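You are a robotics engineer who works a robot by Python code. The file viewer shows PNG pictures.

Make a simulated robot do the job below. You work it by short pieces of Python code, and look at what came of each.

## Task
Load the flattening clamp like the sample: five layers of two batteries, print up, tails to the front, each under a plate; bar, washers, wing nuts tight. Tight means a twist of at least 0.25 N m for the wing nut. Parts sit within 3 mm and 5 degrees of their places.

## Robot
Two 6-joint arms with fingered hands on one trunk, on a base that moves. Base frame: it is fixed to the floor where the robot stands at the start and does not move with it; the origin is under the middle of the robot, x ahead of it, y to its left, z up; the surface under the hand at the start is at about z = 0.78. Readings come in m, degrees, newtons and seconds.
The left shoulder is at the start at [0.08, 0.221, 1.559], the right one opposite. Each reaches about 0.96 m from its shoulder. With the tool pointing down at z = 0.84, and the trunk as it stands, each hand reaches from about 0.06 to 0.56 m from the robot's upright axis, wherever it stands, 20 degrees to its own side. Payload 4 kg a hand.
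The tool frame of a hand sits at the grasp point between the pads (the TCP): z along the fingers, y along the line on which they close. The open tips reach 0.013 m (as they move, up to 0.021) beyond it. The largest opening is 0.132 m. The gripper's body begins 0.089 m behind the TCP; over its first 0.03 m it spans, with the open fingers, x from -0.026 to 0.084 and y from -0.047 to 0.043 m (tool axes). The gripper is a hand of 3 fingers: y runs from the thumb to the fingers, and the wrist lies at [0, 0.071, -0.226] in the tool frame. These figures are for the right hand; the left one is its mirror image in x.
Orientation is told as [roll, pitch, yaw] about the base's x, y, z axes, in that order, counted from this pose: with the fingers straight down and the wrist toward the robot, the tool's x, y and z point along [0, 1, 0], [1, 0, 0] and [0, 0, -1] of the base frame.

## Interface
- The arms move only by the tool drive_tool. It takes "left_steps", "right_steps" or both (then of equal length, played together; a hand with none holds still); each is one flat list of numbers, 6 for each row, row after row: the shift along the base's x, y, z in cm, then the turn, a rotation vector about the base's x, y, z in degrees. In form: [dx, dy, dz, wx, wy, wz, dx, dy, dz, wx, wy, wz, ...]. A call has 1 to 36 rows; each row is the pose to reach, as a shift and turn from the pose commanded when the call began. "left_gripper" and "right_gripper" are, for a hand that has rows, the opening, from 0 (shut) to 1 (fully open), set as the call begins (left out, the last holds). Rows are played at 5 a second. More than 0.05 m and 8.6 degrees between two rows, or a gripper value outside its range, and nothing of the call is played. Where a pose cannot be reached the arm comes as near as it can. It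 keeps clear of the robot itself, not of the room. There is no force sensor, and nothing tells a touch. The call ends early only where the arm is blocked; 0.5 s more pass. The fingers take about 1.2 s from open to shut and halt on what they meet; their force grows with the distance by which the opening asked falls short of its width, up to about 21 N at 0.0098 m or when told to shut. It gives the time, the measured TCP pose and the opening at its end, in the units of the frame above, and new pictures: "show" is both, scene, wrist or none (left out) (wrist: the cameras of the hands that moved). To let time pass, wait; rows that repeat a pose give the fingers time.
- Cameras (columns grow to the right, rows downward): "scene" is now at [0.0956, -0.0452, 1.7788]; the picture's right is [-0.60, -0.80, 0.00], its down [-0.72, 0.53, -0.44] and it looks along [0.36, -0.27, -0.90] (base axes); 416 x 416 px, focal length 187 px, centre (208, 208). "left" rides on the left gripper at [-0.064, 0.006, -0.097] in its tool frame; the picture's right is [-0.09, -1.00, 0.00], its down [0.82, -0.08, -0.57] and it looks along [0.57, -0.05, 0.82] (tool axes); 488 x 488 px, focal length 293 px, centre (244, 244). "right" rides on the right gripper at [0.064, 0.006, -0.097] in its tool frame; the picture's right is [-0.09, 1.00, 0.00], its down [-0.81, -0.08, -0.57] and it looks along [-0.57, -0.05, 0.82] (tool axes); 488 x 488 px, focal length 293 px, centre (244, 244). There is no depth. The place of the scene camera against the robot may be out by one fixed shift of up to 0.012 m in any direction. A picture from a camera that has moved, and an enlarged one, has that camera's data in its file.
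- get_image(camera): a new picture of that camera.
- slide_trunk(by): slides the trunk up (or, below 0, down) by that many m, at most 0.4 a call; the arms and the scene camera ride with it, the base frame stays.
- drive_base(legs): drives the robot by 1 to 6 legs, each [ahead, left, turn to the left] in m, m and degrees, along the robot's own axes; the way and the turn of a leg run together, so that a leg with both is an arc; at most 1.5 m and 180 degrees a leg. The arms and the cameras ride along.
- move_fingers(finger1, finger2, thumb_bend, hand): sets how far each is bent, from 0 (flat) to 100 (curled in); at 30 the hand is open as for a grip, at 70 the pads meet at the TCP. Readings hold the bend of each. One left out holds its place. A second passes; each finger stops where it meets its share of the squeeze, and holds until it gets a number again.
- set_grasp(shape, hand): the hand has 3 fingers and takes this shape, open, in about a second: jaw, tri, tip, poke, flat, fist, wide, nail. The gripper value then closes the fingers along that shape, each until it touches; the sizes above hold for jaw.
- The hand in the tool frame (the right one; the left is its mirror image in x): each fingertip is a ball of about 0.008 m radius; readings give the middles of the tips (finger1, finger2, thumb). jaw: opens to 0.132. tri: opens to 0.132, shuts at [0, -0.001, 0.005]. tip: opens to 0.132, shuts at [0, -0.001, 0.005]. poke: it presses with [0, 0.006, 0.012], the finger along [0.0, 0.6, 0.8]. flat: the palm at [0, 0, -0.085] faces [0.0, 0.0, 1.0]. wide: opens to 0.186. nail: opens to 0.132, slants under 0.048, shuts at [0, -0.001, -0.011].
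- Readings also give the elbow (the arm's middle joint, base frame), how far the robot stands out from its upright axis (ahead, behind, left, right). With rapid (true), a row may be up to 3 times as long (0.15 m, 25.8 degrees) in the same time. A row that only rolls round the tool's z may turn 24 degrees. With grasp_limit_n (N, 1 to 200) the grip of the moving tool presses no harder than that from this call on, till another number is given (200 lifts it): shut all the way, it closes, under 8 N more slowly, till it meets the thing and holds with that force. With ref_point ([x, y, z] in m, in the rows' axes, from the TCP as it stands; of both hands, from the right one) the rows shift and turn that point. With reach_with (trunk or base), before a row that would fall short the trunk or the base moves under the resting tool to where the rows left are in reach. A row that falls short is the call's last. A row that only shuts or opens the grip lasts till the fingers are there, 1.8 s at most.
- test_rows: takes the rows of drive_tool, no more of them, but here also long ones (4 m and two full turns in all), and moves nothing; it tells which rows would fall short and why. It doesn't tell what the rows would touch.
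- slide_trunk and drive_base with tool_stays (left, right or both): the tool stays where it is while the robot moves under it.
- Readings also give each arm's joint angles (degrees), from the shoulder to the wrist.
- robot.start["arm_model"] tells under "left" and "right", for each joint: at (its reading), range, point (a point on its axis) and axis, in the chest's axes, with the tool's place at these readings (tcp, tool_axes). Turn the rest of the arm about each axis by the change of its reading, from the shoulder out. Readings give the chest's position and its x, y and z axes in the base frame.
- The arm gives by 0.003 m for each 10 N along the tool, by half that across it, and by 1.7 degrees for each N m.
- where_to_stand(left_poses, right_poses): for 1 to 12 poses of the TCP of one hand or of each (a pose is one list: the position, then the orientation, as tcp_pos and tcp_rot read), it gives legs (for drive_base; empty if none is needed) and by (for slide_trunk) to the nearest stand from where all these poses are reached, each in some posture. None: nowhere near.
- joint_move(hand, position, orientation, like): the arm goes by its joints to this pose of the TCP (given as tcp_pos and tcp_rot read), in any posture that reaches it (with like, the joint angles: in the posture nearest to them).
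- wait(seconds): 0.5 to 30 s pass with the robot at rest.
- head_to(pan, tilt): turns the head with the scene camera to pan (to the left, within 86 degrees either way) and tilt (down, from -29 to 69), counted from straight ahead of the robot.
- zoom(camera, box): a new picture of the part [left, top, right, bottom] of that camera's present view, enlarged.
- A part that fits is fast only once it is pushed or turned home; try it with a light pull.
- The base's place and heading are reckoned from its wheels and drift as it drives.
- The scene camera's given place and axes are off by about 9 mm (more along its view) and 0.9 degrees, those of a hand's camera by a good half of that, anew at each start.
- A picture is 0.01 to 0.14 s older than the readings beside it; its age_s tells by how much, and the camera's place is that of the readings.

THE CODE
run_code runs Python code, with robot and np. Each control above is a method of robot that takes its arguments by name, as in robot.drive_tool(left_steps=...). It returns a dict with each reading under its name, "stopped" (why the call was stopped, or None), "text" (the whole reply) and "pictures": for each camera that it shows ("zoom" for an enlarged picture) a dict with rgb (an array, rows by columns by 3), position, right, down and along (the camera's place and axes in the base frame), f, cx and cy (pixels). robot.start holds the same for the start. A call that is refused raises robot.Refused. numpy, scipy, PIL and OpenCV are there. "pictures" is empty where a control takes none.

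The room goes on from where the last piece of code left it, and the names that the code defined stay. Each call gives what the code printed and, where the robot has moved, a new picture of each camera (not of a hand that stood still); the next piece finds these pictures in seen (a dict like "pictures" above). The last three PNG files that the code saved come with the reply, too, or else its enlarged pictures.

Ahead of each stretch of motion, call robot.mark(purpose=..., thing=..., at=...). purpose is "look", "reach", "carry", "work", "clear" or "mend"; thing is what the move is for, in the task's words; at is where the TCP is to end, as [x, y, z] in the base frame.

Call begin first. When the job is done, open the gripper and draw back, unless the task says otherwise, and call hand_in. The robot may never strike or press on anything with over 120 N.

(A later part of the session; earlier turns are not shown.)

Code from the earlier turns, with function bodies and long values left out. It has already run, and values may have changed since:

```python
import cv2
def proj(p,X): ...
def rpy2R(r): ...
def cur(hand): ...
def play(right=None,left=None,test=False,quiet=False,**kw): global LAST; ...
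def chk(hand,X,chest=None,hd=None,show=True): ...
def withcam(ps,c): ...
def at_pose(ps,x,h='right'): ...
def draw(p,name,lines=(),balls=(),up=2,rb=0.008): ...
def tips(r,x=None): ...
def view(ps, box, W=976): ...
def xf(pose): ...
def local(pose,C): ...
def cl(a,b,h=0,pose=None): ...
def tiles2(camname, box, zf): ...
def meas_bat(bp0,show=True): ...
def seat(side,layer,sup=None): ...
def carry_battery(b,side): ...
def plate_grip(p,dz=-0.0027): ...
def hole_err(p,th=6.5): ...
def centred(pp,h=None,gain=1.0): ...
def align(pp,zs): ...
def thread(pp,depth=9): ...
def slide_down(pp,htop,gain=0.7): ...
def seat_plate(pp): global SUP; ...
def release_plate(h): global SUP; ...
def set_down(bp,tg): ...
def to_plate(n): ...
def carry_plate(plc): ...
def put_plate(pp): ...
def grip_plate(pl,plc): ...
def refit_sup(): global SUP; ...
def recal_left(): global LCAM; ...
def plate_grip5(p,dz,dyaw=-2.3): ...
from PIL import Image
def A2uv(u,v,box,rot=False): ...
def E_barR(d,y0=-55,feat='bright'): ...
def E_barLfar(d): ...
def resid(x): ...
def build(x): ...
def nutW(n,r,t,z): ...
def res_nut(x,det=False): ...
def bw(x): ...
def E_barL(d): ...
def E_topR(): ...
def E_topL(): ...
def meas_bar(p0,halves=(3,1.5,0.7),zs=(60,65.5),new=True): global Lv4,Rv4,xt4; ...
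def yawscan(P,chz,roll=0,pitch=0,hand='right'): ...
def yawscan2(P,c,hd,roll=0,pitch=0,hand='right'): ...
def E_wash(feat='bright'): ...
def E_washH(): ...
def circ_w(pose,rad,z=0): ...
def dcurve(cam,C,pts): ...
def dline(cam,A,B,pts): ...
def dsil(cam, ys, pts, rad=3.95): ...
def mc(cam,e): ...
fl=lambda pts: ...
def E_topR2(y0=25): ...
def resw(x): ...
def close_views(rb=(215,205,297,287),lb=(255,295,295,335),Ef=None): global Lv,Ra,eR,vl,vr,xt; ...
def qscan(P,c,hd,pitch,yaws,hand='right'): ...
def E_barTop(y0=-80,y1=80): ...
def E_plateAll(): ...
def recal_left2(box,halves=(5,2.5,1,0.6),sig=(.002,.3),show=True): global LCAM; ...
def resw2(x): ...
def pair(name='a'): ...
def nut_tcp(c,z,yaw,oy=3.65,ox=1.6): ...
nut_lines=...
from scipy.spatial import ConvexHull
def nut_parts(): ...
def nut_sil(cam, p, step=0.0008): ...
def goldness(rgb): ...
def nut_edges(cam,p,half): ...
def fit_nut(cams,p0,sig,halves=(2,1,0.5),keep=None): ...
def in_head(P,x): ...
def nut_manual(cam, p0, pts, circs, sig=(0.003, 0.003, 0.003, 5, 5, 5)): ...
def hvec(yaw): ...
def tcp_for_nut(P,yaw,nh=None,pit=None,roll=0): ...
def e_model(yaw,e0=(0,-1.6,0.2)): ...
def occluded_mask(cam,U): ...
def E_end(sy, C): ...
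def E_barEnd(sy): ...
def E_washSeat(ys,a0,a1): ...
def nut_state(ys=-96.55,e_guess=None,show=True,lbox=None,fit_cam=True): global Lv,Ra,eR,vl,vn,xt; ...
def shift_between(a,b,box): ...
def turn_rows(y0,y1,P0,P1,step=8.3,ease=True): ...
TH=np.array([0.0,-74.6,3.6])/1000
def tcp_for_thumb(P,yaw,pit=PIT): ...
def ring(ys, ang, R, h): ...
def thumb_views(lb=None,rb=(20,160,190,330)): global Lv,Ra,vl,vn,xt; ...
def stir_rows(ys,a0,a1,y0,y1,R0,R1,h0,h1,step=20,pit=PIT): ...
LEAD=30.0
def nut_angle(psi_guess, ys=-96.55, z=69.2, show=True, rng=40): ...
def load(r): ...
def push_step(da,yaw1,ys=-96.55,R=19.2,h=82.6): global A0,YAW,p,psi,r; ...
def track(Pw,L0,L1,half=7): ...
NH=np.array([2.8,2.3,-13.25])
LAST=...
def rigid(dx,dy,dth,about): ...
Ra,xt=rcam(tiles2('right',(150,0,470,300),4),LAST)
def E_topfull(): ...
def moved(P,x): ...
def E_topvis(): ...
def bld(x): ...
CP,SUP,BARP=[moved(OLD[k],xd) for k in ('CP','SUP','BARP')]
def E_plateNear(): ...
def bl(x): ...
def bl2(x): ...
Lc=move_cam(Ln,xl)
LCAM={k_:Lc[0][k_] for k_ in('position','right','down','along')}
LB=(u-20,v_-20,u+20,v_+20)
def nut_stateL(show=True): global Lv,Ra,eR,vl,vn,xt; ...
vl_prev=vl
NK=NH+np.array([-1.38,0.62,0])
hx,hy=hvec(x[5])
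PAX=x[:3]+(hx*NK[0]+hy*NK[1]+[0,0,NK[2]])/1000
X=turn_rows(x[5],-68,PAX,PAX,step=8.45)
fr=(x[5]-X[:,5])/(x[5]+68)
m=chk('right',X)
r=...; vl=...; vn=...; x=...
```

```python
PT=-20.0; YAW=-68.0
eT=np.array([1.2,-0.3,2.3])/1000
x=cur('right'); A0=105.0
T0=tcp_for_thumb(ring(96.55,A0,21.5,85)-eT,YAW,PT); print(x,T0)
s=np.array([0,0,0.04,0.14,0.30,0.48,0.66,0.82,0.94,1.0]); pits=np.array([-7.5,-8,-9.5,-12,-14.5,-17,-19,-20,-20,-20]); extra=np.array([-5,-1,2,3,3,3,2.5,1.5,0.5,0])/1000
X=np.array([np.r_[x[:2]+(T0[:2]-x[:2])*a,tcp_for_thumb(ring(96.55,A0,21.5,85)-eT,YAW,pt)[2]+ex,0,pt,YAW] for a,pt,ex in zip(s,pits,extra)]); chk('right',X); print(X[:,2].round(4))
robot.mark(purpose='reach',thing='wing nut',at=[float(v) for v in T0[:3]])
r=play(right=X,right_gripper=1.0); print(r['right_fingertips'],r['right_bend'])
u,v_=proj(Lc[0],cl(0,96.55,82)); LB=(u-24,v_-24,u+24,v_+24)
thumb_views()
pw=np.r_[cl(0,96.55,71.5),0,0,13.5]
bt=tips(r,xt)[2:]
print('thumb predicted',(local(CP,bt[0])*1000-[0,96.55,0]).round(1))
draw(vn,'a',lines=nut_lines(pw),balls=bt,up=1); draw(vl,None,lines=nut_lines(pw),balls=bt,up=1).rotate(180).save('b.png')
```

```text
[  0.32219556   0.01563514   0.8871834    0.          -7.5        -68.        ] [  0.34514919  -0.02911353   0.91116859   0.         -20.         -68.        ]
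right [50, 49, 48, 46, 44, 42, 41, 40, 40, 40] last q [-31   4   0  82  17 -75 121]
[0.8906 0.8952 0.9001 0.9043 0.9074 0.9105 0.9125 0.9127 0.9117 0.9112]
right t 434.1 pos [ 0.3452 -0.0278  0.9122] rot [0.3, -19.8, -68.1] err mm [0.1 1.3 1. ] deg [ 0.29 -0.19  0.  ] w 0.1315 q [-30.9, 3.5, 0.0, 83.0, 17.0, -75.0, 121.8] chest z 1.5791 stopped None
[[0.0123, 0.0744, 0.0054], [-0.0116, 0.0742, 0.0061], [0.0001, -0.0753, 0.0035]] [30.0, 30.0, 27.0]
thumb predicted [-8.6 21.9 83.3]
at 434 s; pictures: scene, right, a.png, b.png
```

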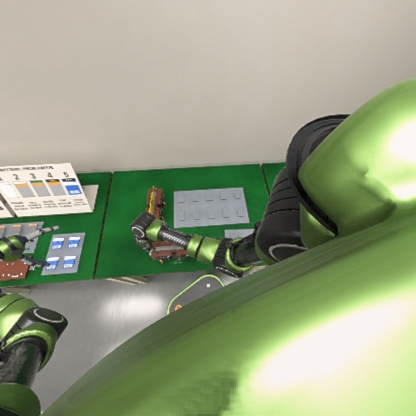

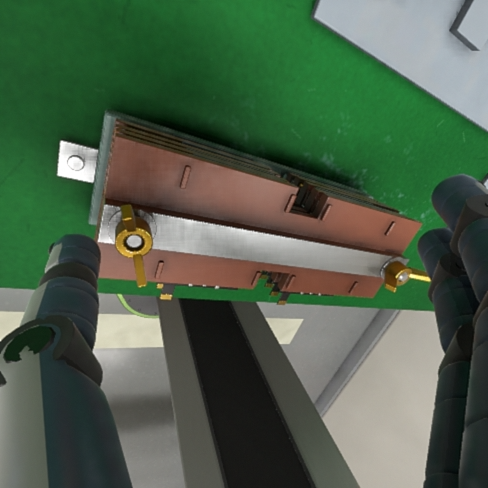

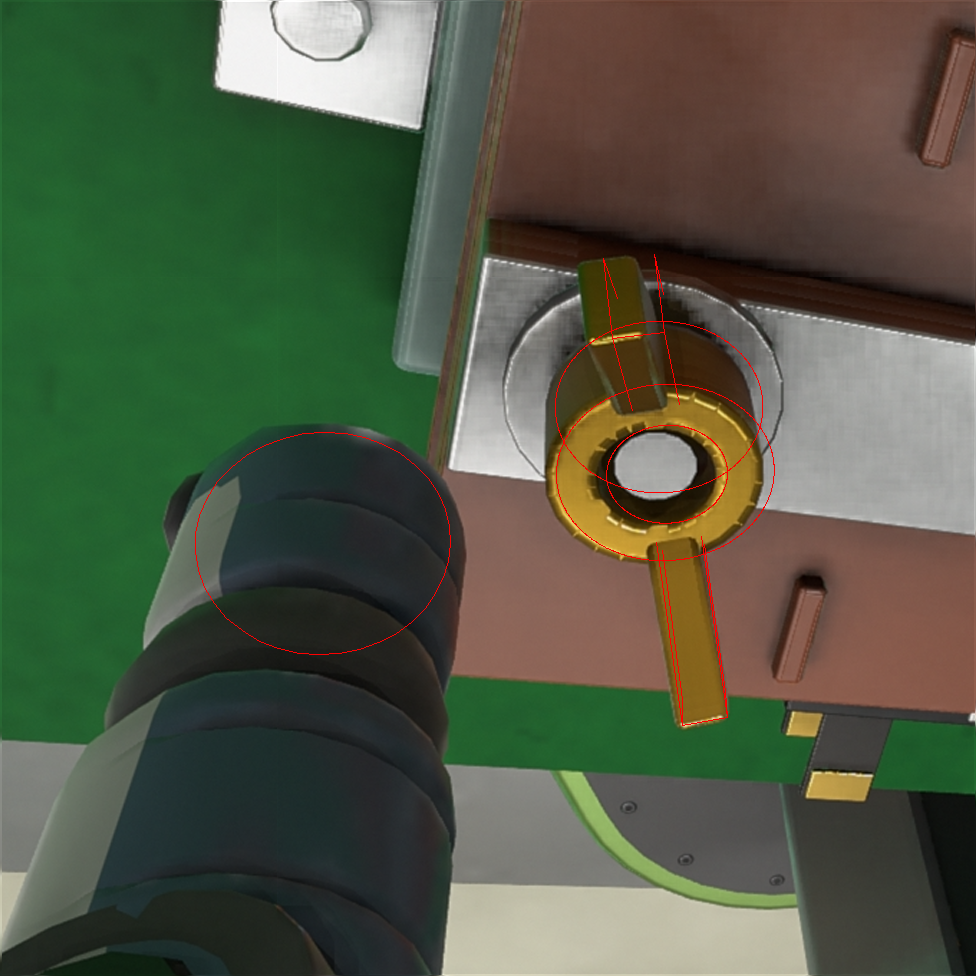

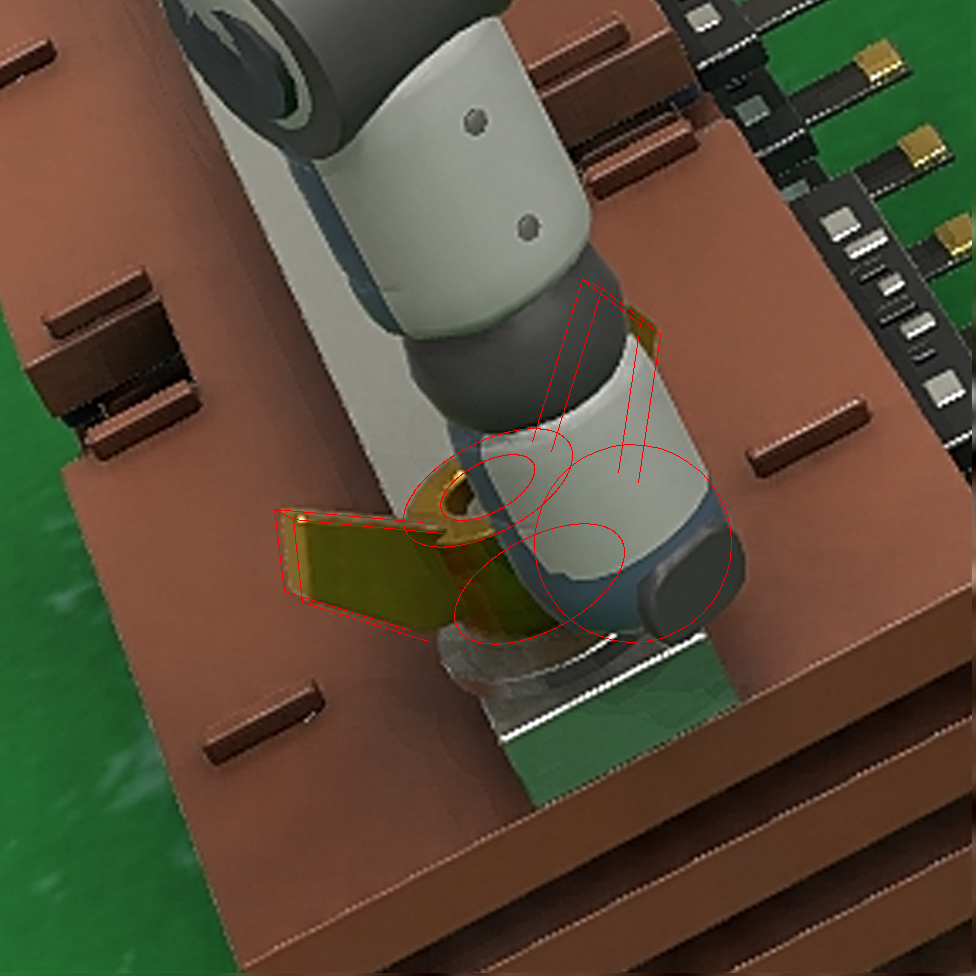

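```python
p=nut_angle(16,ys=96.55,z=71.4,show=False,rng=10); psi=p[5]
X=stir_rows(96.55,A0,A0-500,YAW,45,21.5,19.3,85,83.6,pit=PT); m=chk('right',X); print(len(X))
r=play(right=X,test=True)
print('lowest finger',min((x_[:3]+rpy2R(x_[3:])@np.array([0,0.0745,0.005]))[2] for x_ in X)-0.010)
if min(m)>=4 and 'fall short' not in r['text']:
    robot.mark(purpose='work',thing='wing nut',at=[float(v) for v in X[-1][:3]])
    r=play(right=X); load(r); A0-=500; YAW=45.0
    thumb_views(rb=(0,150,190,340)); p=nut_angle(A0-LEAD+5,ys=96.55,z=70); psi=p[5]; print('lag',psi-(A0-LEAD))
    Image.fromarray(vn['rgb']).save('a.png')
```

```text
56/74 med 0.16
wing angle 16.9 (coarse 6) base [-0.42 -0.05 71.54]
right [39, 38, 36, 34, 32, 31, 29, 27, 26, 25, 23, 22, 22, 21, 20, 20, 19, 19, 18, 18, 17, 16, 16, 15, 14, 14] last q [ -31   17    0   65    4 -101   12]
26
every row is in reach
right fingertips at the last pose, as now bent (base frame): [[0.432, 0.111, 0.93], [0.449, 0.094, 0.929], [0.341, 0.003, 0.88]]
lowest finger 0.9205506320190511
right t 439.9 pos [0.3899 0.0538 0.9092] rot [0.1, -20.3, 44.8] err mm [ 0.5  2.2 -0.6] deg [ 0.28 -0.15 -0.17] w 0.1315 q [-31.0, 16.2, 0.0, 66.2, 4.2, -101.5, 11.9] chest z 1.5784 stopped None
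yaw give -0.20 deg -> -1.6 N at the thumb; TCP give side 1.2 ahead 1.9 up -0.6; thumb [0.0005, -0.074, 0.0047]
50/57 med 0.09
wing angle -379.5 (coarse -380) base [-0.41 -0.04 70.21]
lag 45.50191554548604
at 441 s; pictures: scene, right, b.png, a.png
```

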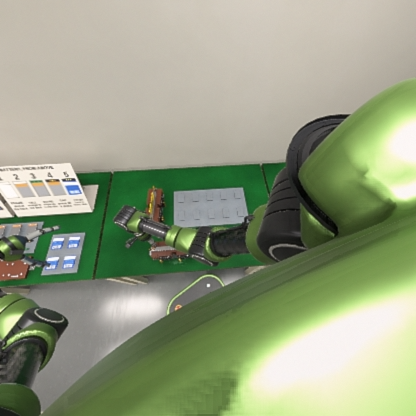

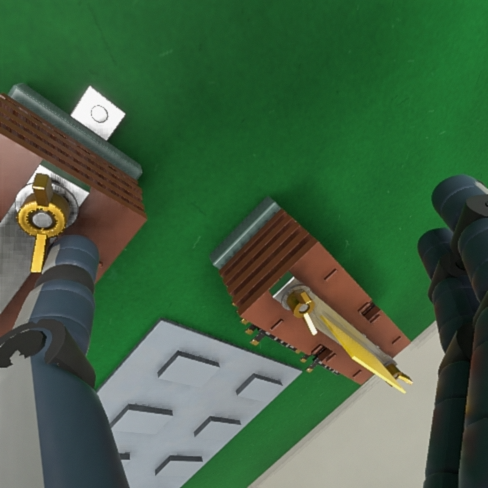

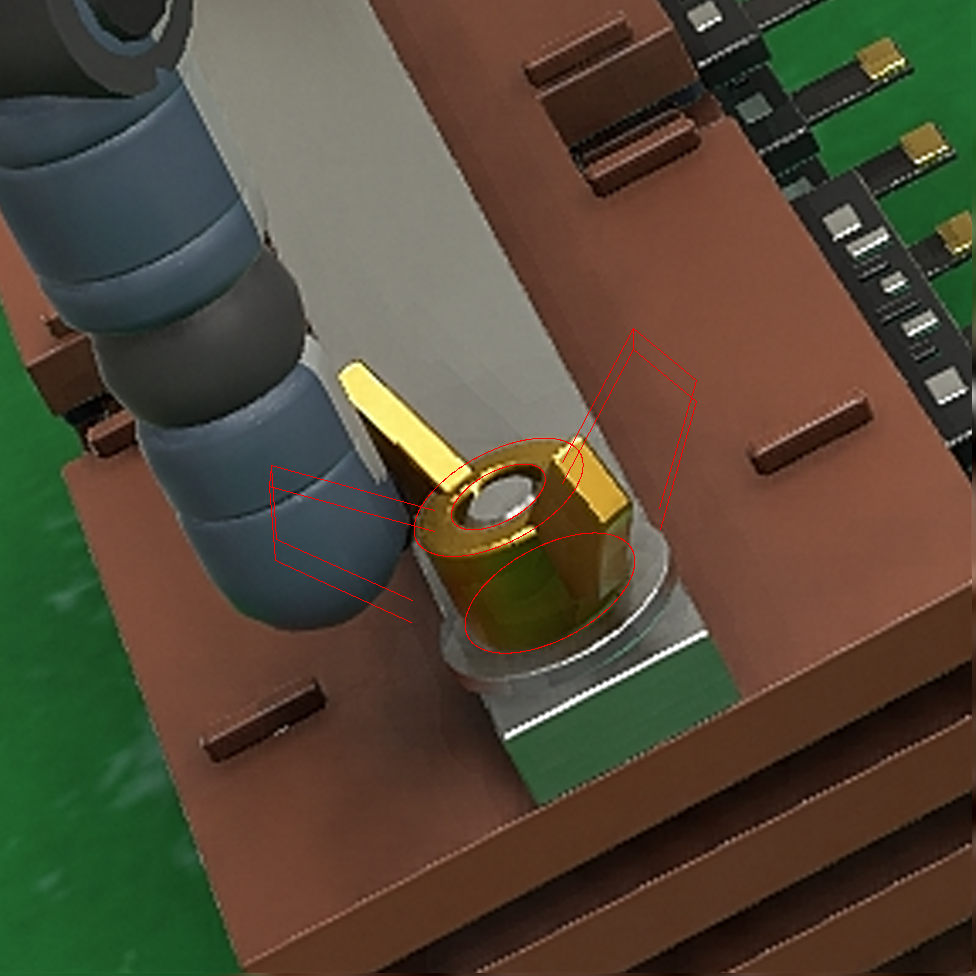

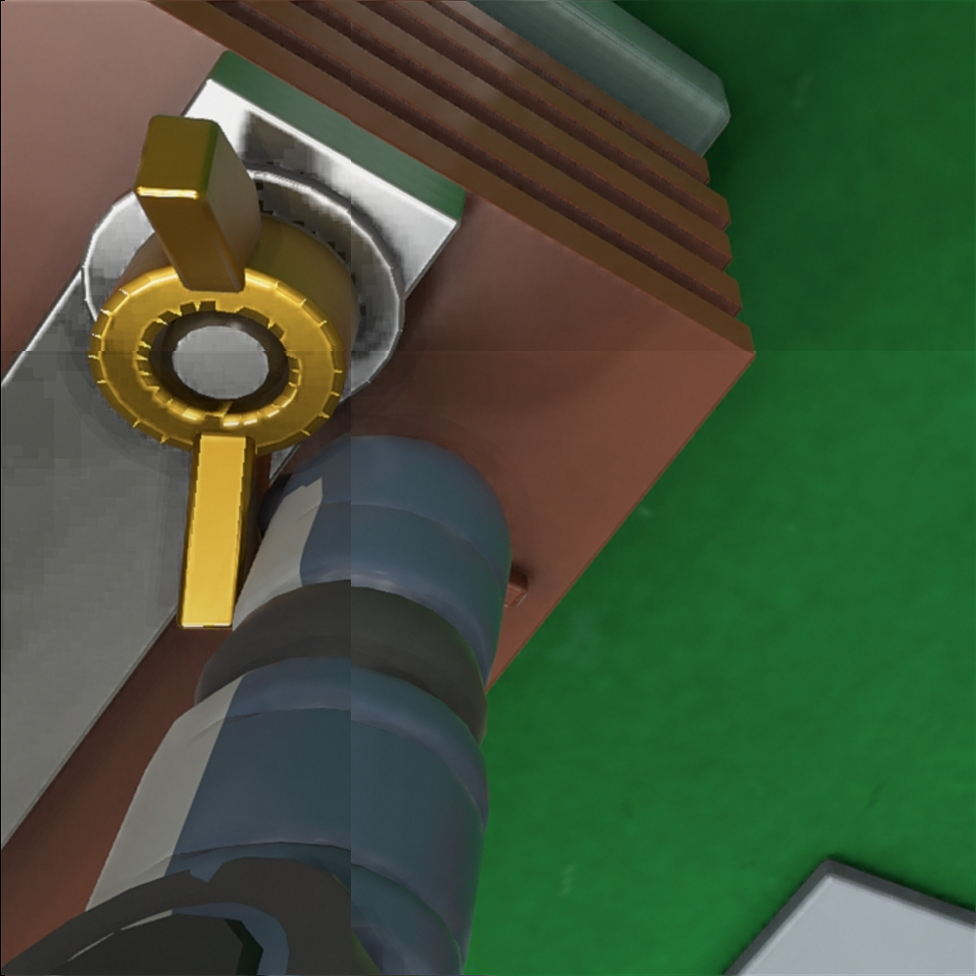

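```python
def nut_angle(psi_guess,ys=-96.55,z=69.2,show=True,rng=40):
    g=goldness(np.asarray(vl['rgb']))>0.5; best=[]
    for a in np.arange(psi_guess-rng,psi_guess+rng+1,2.0):
        p=np.r_[cl(0,ys,z),0,0,a]; R_,t_=xf(p); M=np.zeros(g.shape,np.uint8)
        for V in nut_parts():
            U=proj(vl,V@R_.T+t_); cv2.fillConvexPoly(M,np.round(U[ConvexHull(U).vertices]).astype(np.int32),1)
        best.append(((g&(M>0)).sum(),a))
    a=max(best)[1]
    try: p=fit_nut([vl],np.r_[cl(0,ys,z),0,0,a],[.0003,.0001,.001,.01,.01,4],halves=(1,0.5))
    except Exception as ex: p=np.r_[cl(0,ys,z),0,0,a]; print('no fit')
    print('wing angle %.1f (coarse %.0f)'%(p[5],a),'base',(local(CP,p[:3])*1000-[0,ys,0]).round(2))
    if show: draw(vl,None,lines=nut_lines(p),up=1).rotate(180).save('b.png')
    return p
p=nut_angle(A0-LEAD,ys=96.55,z=70,show=False)
eT=np.array([1.6,0.0,2.3])/1000
X=stir_rows(96.55,A0,-733,YAW,125,19.3,19.2,83.6,82.8,pit=PT); m=chk('right',X); print(len(X))
r=play(right=X,test=True)
if min(m)>=4 and 'fall short' not in r['text']:
    robot.mark(purpose='work',thing='wing nut',at=[float(v) for v in X[-1][:3]])
    r=play(right=X); load(r); A0=-733.0; YAW=125.0
    thumb_views(rb=(0,150,190,340)); p=nut_angle(A0-LEAD+5,ys=96.55,z=69); psi=p[5]; print('lag',psi-(A0-LEAD))
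    Image.fromarray(vn['rgb']).save('a.png')
```

```text
63/92 med 0.11
wing angle -430.8 (coarse -429) base [-0.66 -0.06 70.36]
right [13, 12, 12, 12, 12, 12, 12, 13, 14, 15, 16, 17, 18, 19, 19, 20, 21, 21] last q [-39  12   0  72 -17 -94 -60]
18
every row is in reach
right fingertips at the last pose, as now bent (base frame): [[0.254, 0.118, 0.93], [0.273, 0.132, 0.929], [0.344, 0.009, 0.88]]
right t 444.8 pos [0.3057 0.0686 0.909 ] rot [-0.1, -19.9, 125.5] err mm [2.  2.8 0. ] deg [-0.03 -0.13  0.47] w 0.1315 q [-39.6, 12.5, 0.0, 71.3, -17.4, -93.6, -59.8] chest z 1.5791 stopped None
yaw give 0.50 deg -> 4.0 N at the thumb; TCP give side -3.2 ahead 1.2 up 0.0; thumb [-0.0004, -0.0766, 0.0027]
57/113 med 0.25
wing angle -756.9 (coarse -758) base [-0.33 -0.06 69.12]
lag 6.140464123227844
at 445 s; pictures: scene, right, b.png, a.png
```

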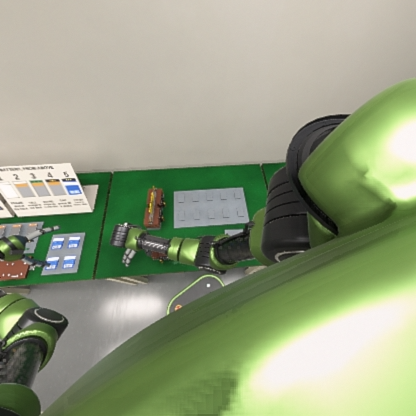

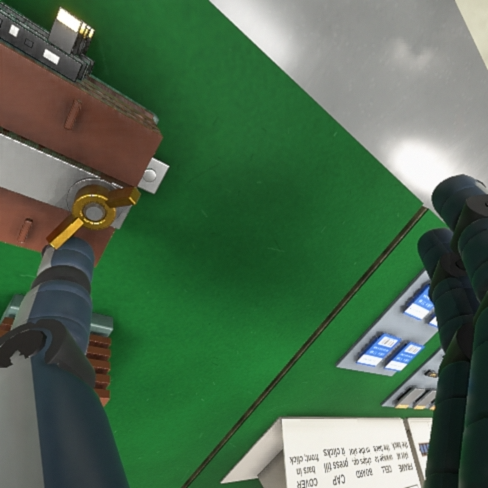

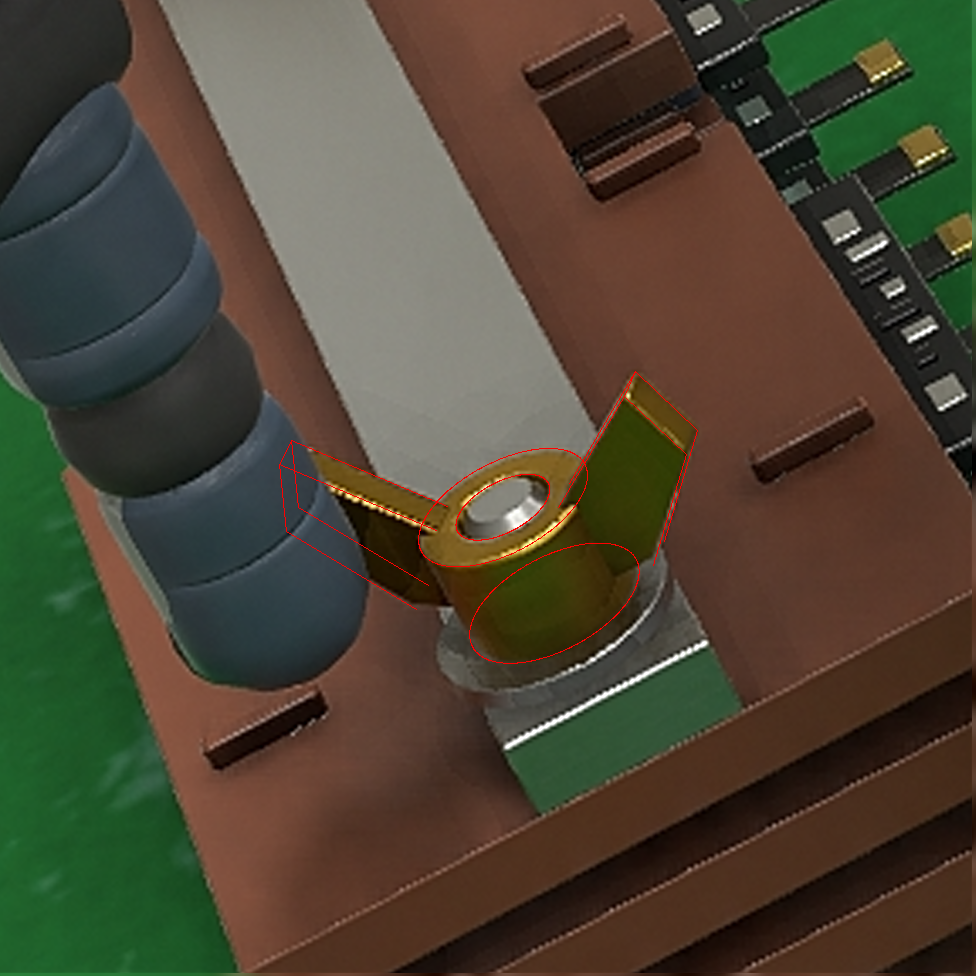

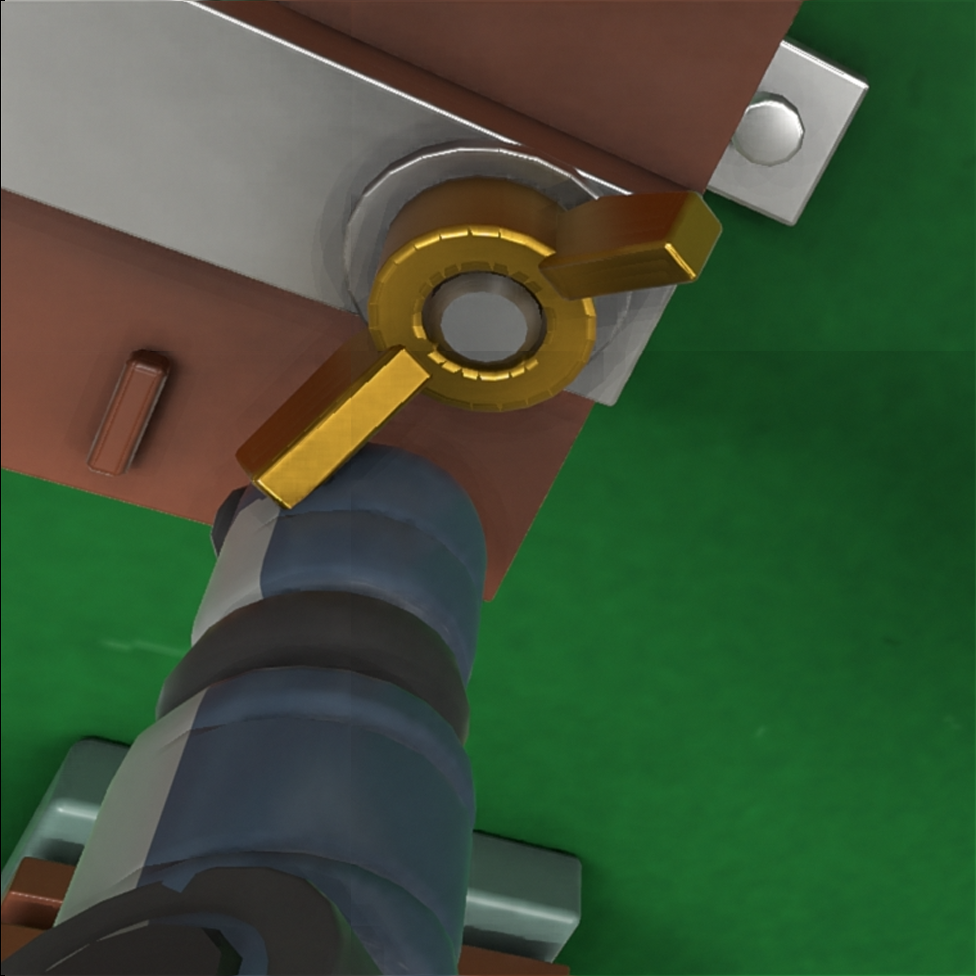

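```python
def thumb_rel(ys,psi_g,z=69.0,show=True):
    # nut and thumb as the right camera sees them
    g=goldness(np.asarray(vn['rgb']))>0.5; best=None
    for dx in np.arange(-5,5.1,1.25):
        for dy in np.arange(-5,5.1,1.25):
            p=np.r_[cl(dx,ys+dy,z),0,0,psi_g]; R_,t_=xf(p); M=np.zeros(g.shape,np.uint8)
            for V in nut_parts():
                U=proj(vn,V@R_.T+t_); cv2.fillConvexPoly(M,np.round(U[ConvexHull(U).vertices]).astype(np.int32),1)
            sc=(g&(M>0)).sum()
            if best is None or sc>best[0]: best=(sc,p)
    p=fit_nut([vn],best[1],[.002,.002,.0003,.01,.01,3],halves=(1.2,0.6))
    hx,hy=hvec(xt[5]); T=tips(LAST,xt)[2]+(1.1*hx+[0,0,2.3])/1000
    d=(T-p[:3])*1000; w=np.array([np.cos(np.radians(p[5])),np.sin(np.radians(p[5])),0]); n=np.array([-w[1],w[0],0])
    print('right cam: wing %.1f; thumb along the wing %.1f, off its plane %.1f, above base %.1f; nut seen at'%(p[5],d@w,d@n,d[2]),(local(CP,p[:3])*1000-[0,ys,0]).round(1))
    if show: draw(vn,'a',lines=nut_lines(p),balls=[T],up=1)
    return p,d
pR,d=thumb_rel(96.55,psi)
cmdT=cur('right')[:3]+rpy2R(cur('right')[3:])@TH
print('real minus commanded thumb',(d-(cmdT-cl(0,96.55,69))*1000).round(1))
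```

```text
134/139 med 0.09
right cam: wing -756.4; thumb along the wing 18.0, off its plane 10.0, above base 14.1; nut seen at [-1.  -2.6 68.7]
real minus commanded thumb [3.4 1.7 2.6]
at 445 s; pictures: a.png
```

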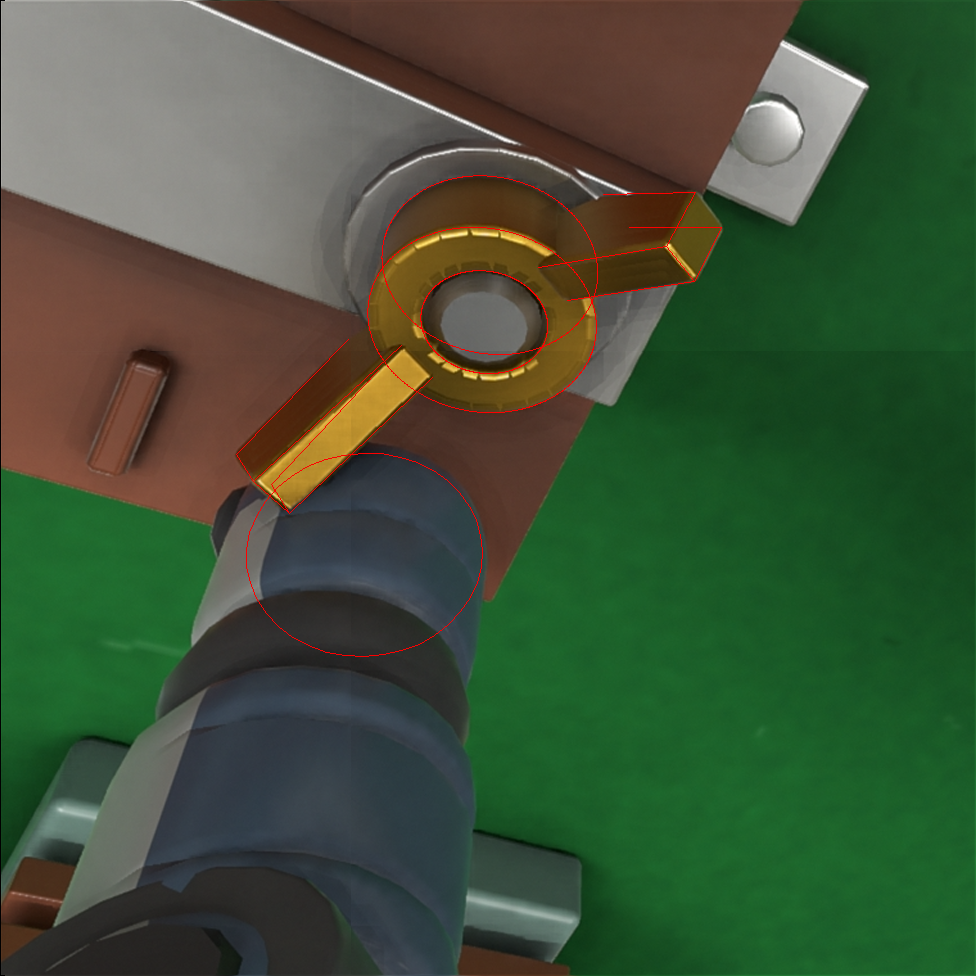

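```python
def push2(ys,da,yaw1,R=18.6,h=82.4,R0=None):
    global A0,YAW,psi,r,pR,dR
    X=stir_rows(ys,A0,A0-da,YAW,yaw1,R if R0 is None else R0,R,h,h,step=min(14,8.0*da/max(abs(yaw1-YAW),1e-6)),pit=PT); m=chk('right',X,show=False)
    if min(m)<3: print('limit',m); return None
    robot.mark(purpose='work',thing='wing nut',at=[float(v) for v in X[-1][:3]])
    r=play(right=X,quiet=True); A0-=da; YAW=yaw1; load(r)
    print('  rot',r['right_tcp_rot'],'cmd',cur('right')[3:])
    thumb_views(rb=(0,150,190,340)); p=nut_angle(psi-da/2,ys=ys,rng=da/2+14,z=68.8); psi=p[5]
    pR,dR=thumb_rel(ys,psi,z=68.7)
    lag=pR[5]-(A0-31); print('  thumb at %.0f, nut lags %.1f deg, hand yaw %.0f'%(A0,lag,YAW)); return lag
eT=np.array([1.6,1.4,2.3])/1000
o=push2(96.55,48,100,R0=19.5)
```

```text
yaw give 0.70 deg -> 5.6 N at the thumb; TCP give side -3.0 ahead 1.3 up 0.6; thumb [-0.0002, -0.0746, 0.0042]
  rot [0.1, -20.0, 100.7] cmd [  0. -20. 100.]
47/79 med 0.16
wing angle -806.2 (coarse -809) base [-0.72 -0.08 69.04]
125/134 med 0.07
right cam: wing -802.4; thumb along the wing 16.7, off its plane 8.9, above base 13.6; nut seen at [-2.1 -1.4 68.2]
  thumb at -781, nut lags 9.6 deg, hand yaw 100
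at 446 s; pictures: scene, right, b.png, a.png
```

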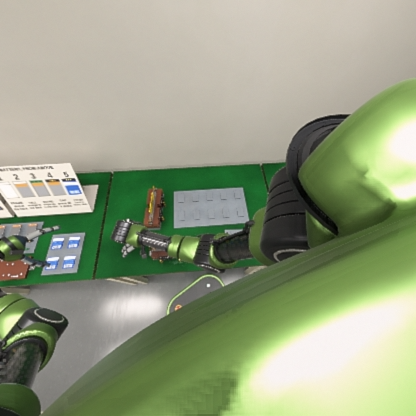

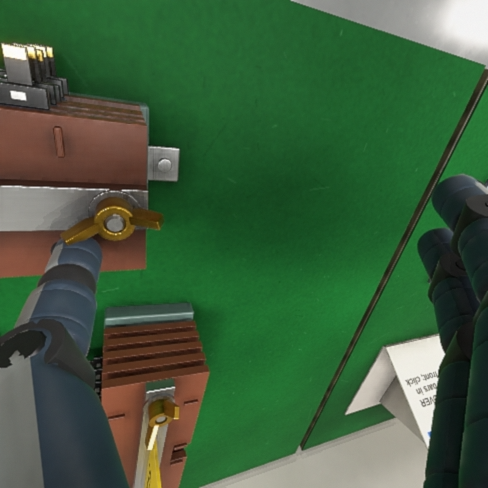

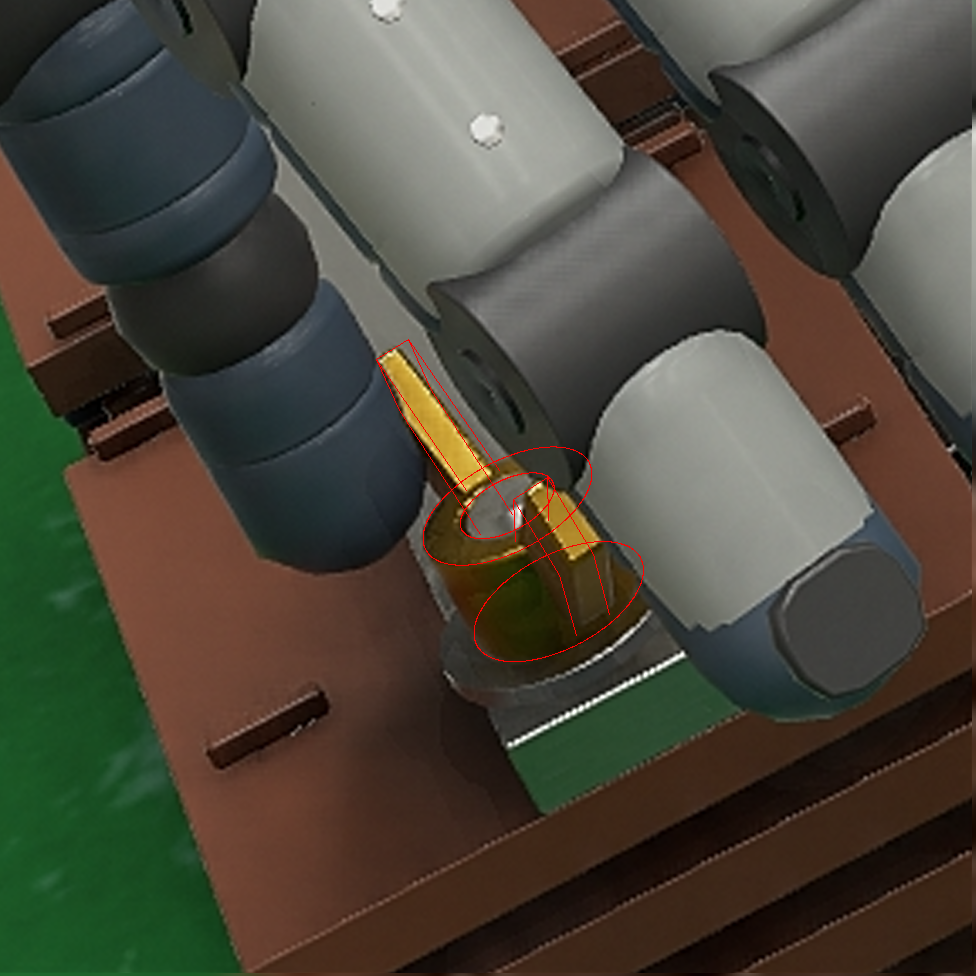

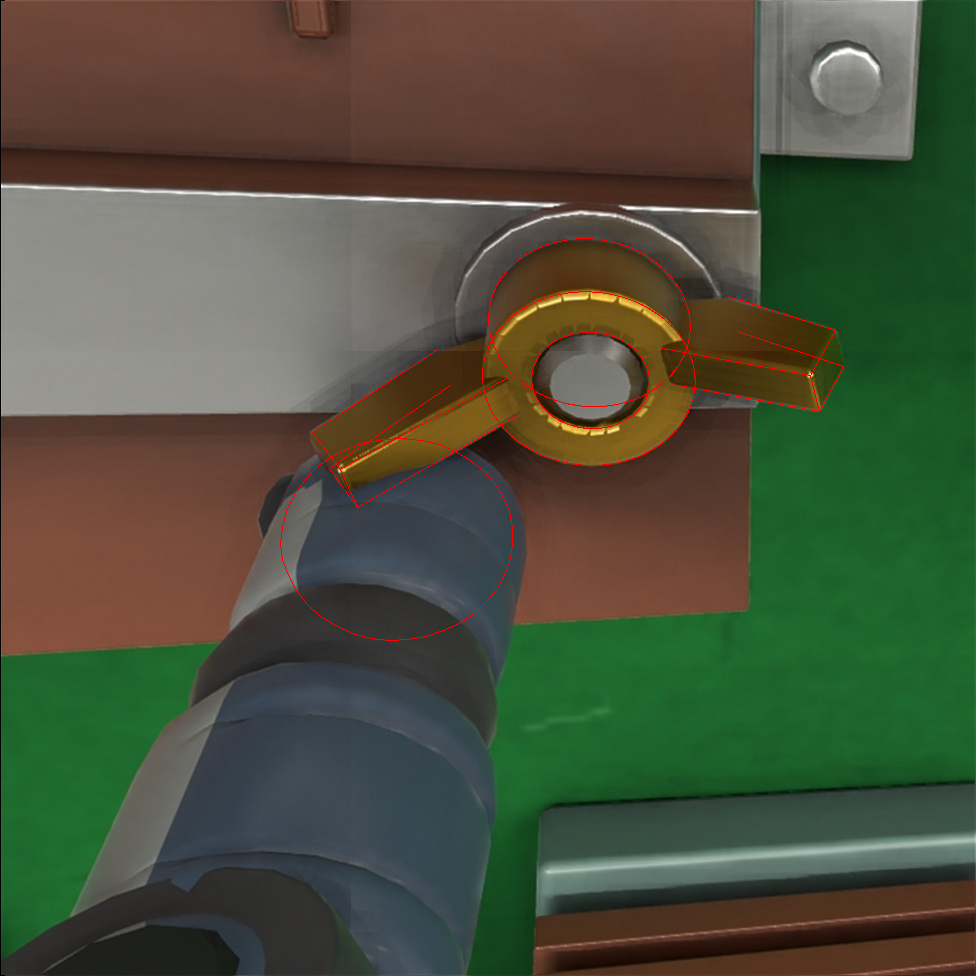

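```python
eT=np.array([0.0022,0.0005,0.0023])
lag=push2(96.55,40,66)
```

```text
yaw give 1.00 deg -> 8.1 N at the thumb; TCP give side -3.9 ahead 0.8 up -1.7; thumb [0.0002, -0.0752, 0.0037]
  rot [0.0, -20.1, 67.0] cmd [  0. -20.  66.]
84/102 med 0.12
wing angle -844.0 (coarse -848) base [-0.6  -0.07 68.64]
118/133 med 0.07
right cam: wing -844.6; thumb along the wing 16.7, off its plane 8.3, above base 13.5; nut seen at [-1.6 -1.  68. ]
  thumb at -821, nut lags 7.4 deg, hand yaw 66
at 448 s; pictures: scene, right, b.png, a.png
```

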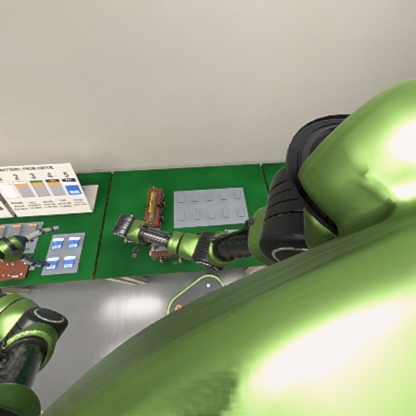

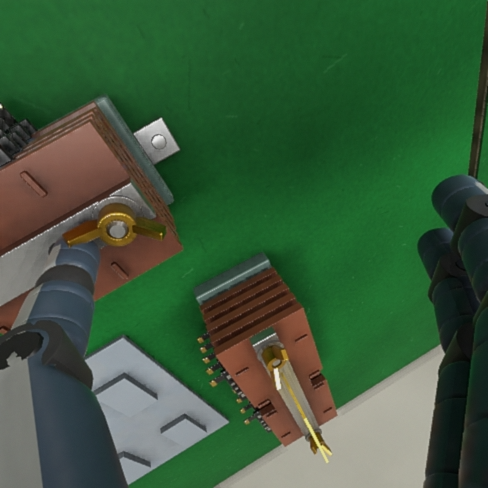

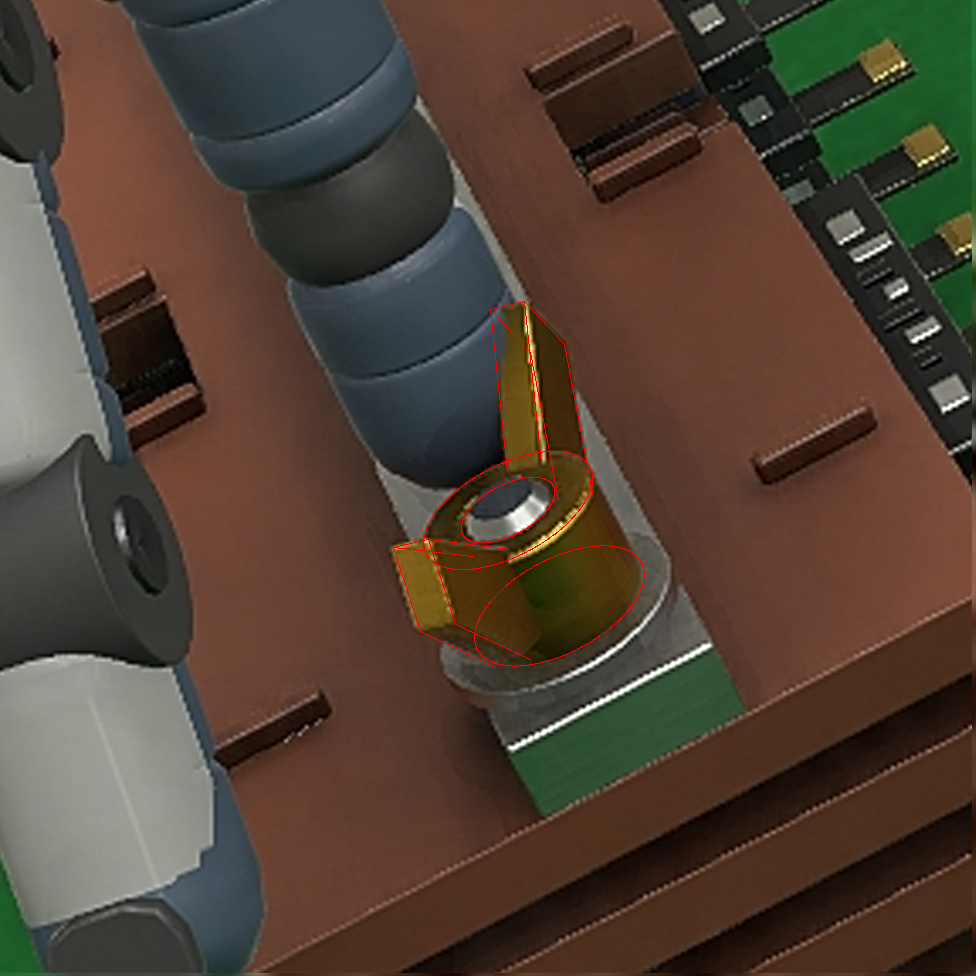

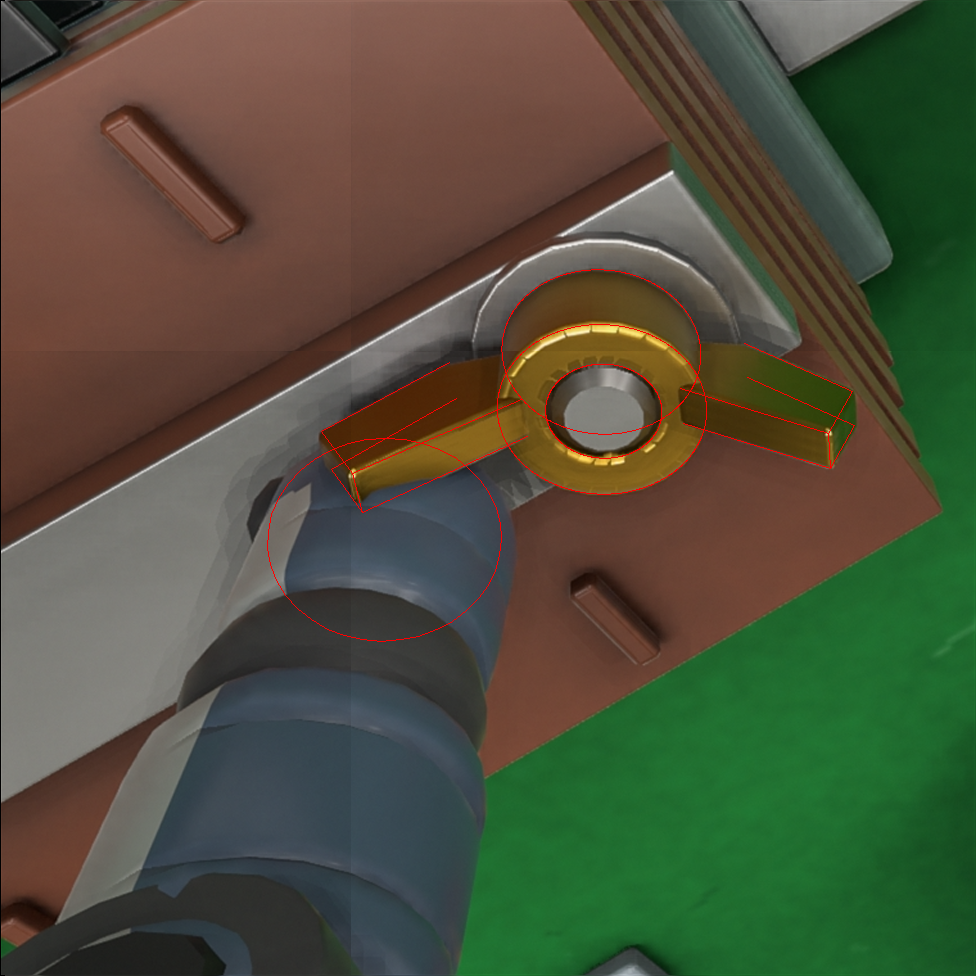

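```python
eT=np.array([0.0020,-0.0003,0.0023])
lag=push2(96.55,50,20)
```

```text
yaw give 0.90 deg -> 7.3 N at the thumb; TCP give side -2.3 ahead 0.4 up -0.1; thumb [0.0002, -0.0752, 0.0037]
  rot [-0.2, -20.2, 20.9] cmd [  0. -20.  20.]
85/135 med 0.20
wing angle -888.4 (coarse -896) base [-0.68 -0.1  68.03]
102/130 med 0.07
right cam: wing -893.6; thumb along the wing 17.7, off its plane 8.1, above base 13.9; nut seen at [-1.3  0.3 67.8]
  thumb at -871, nut lags 8.4 deg, hand yaw 20
at 450 s; pictures: scene, right, b.png, a.png
```

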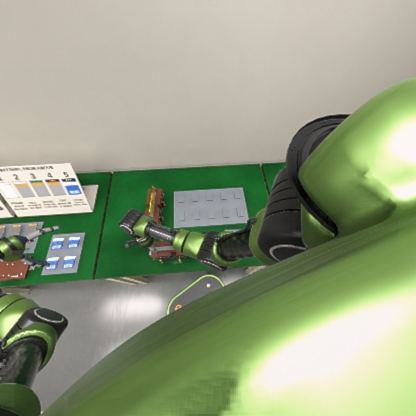

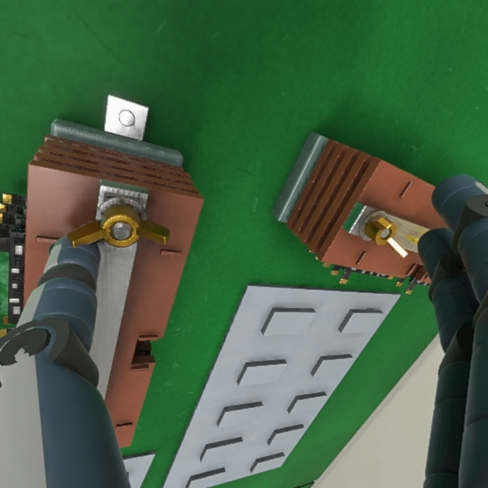

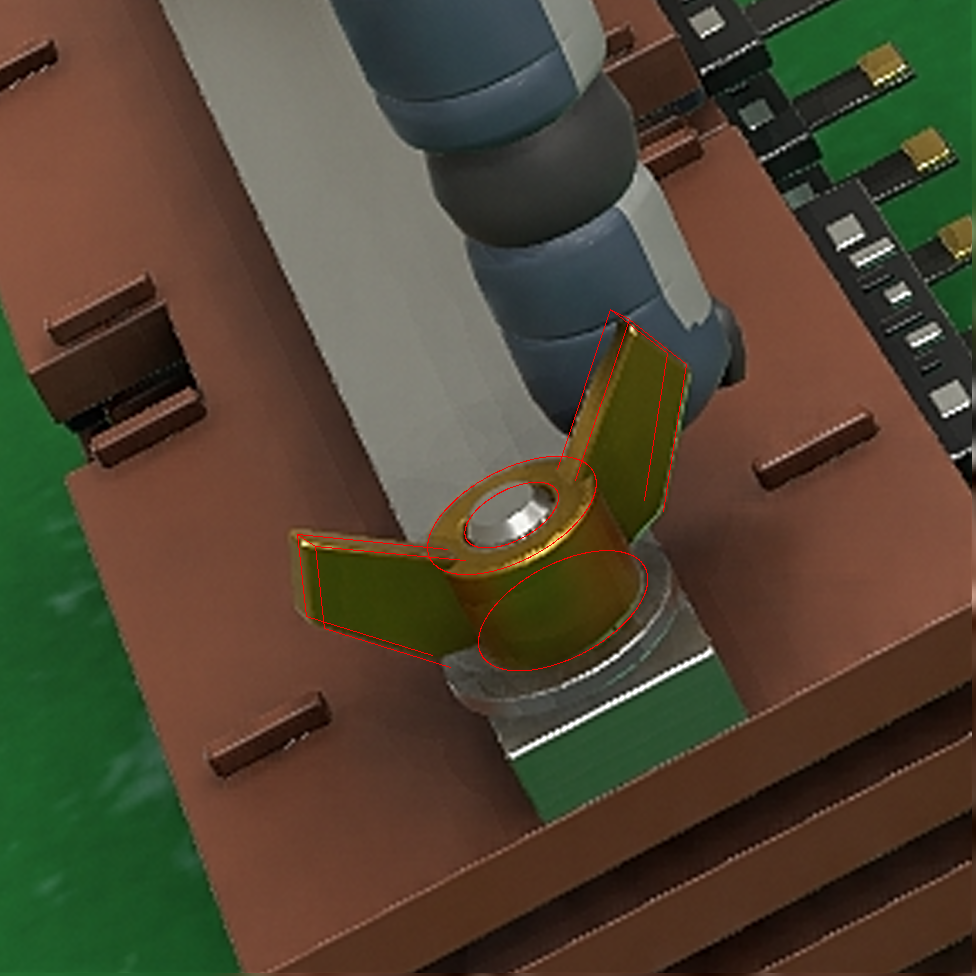

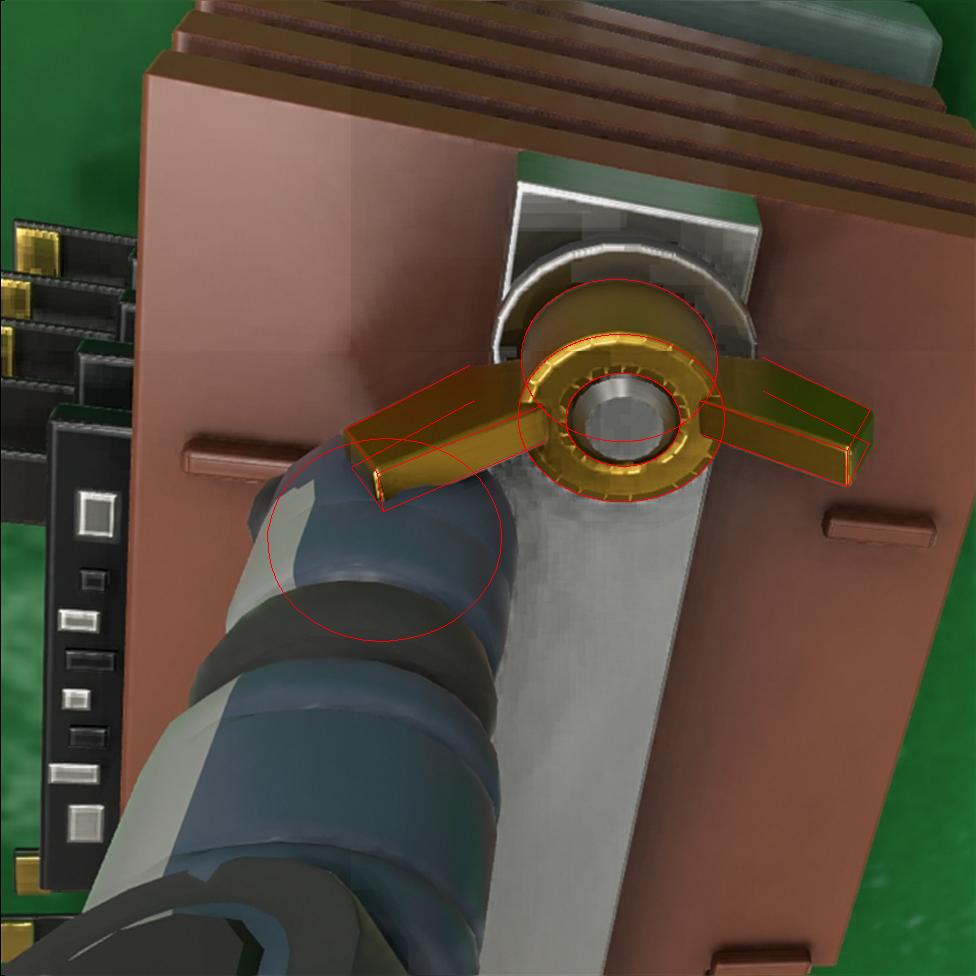

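```python
eT=np.array([0.0014,-0.001,0.0023])
lag=push2(96.55,55,-32,R=17.8,R0=18.6)
```

```text
yaw give 0.80 deg -> 6.4 N at the thumb; TCP give side 0.6 ahead -0.6 up -0.4; thumb [0.0002, -0.0752, 0.0037]
  rot [0.0, -20.0, -31.2] cmd [  0. -20. -32.]
84/113 med 0.14
wing angle -954.0 (coarse -951) base [ 0.12  0.01 67.98]
112/131 med 0.13
right cam: wing -951.5; thumb along the wing 17.2, off its plane 8.0, above base 14.0; nut seen at [-0.8  0.9 67.7]
  thumb at -926, nut lags 5.5 deg, hand yaw -32
at 452 s; pictures: scene, right, b.png, a.png
```

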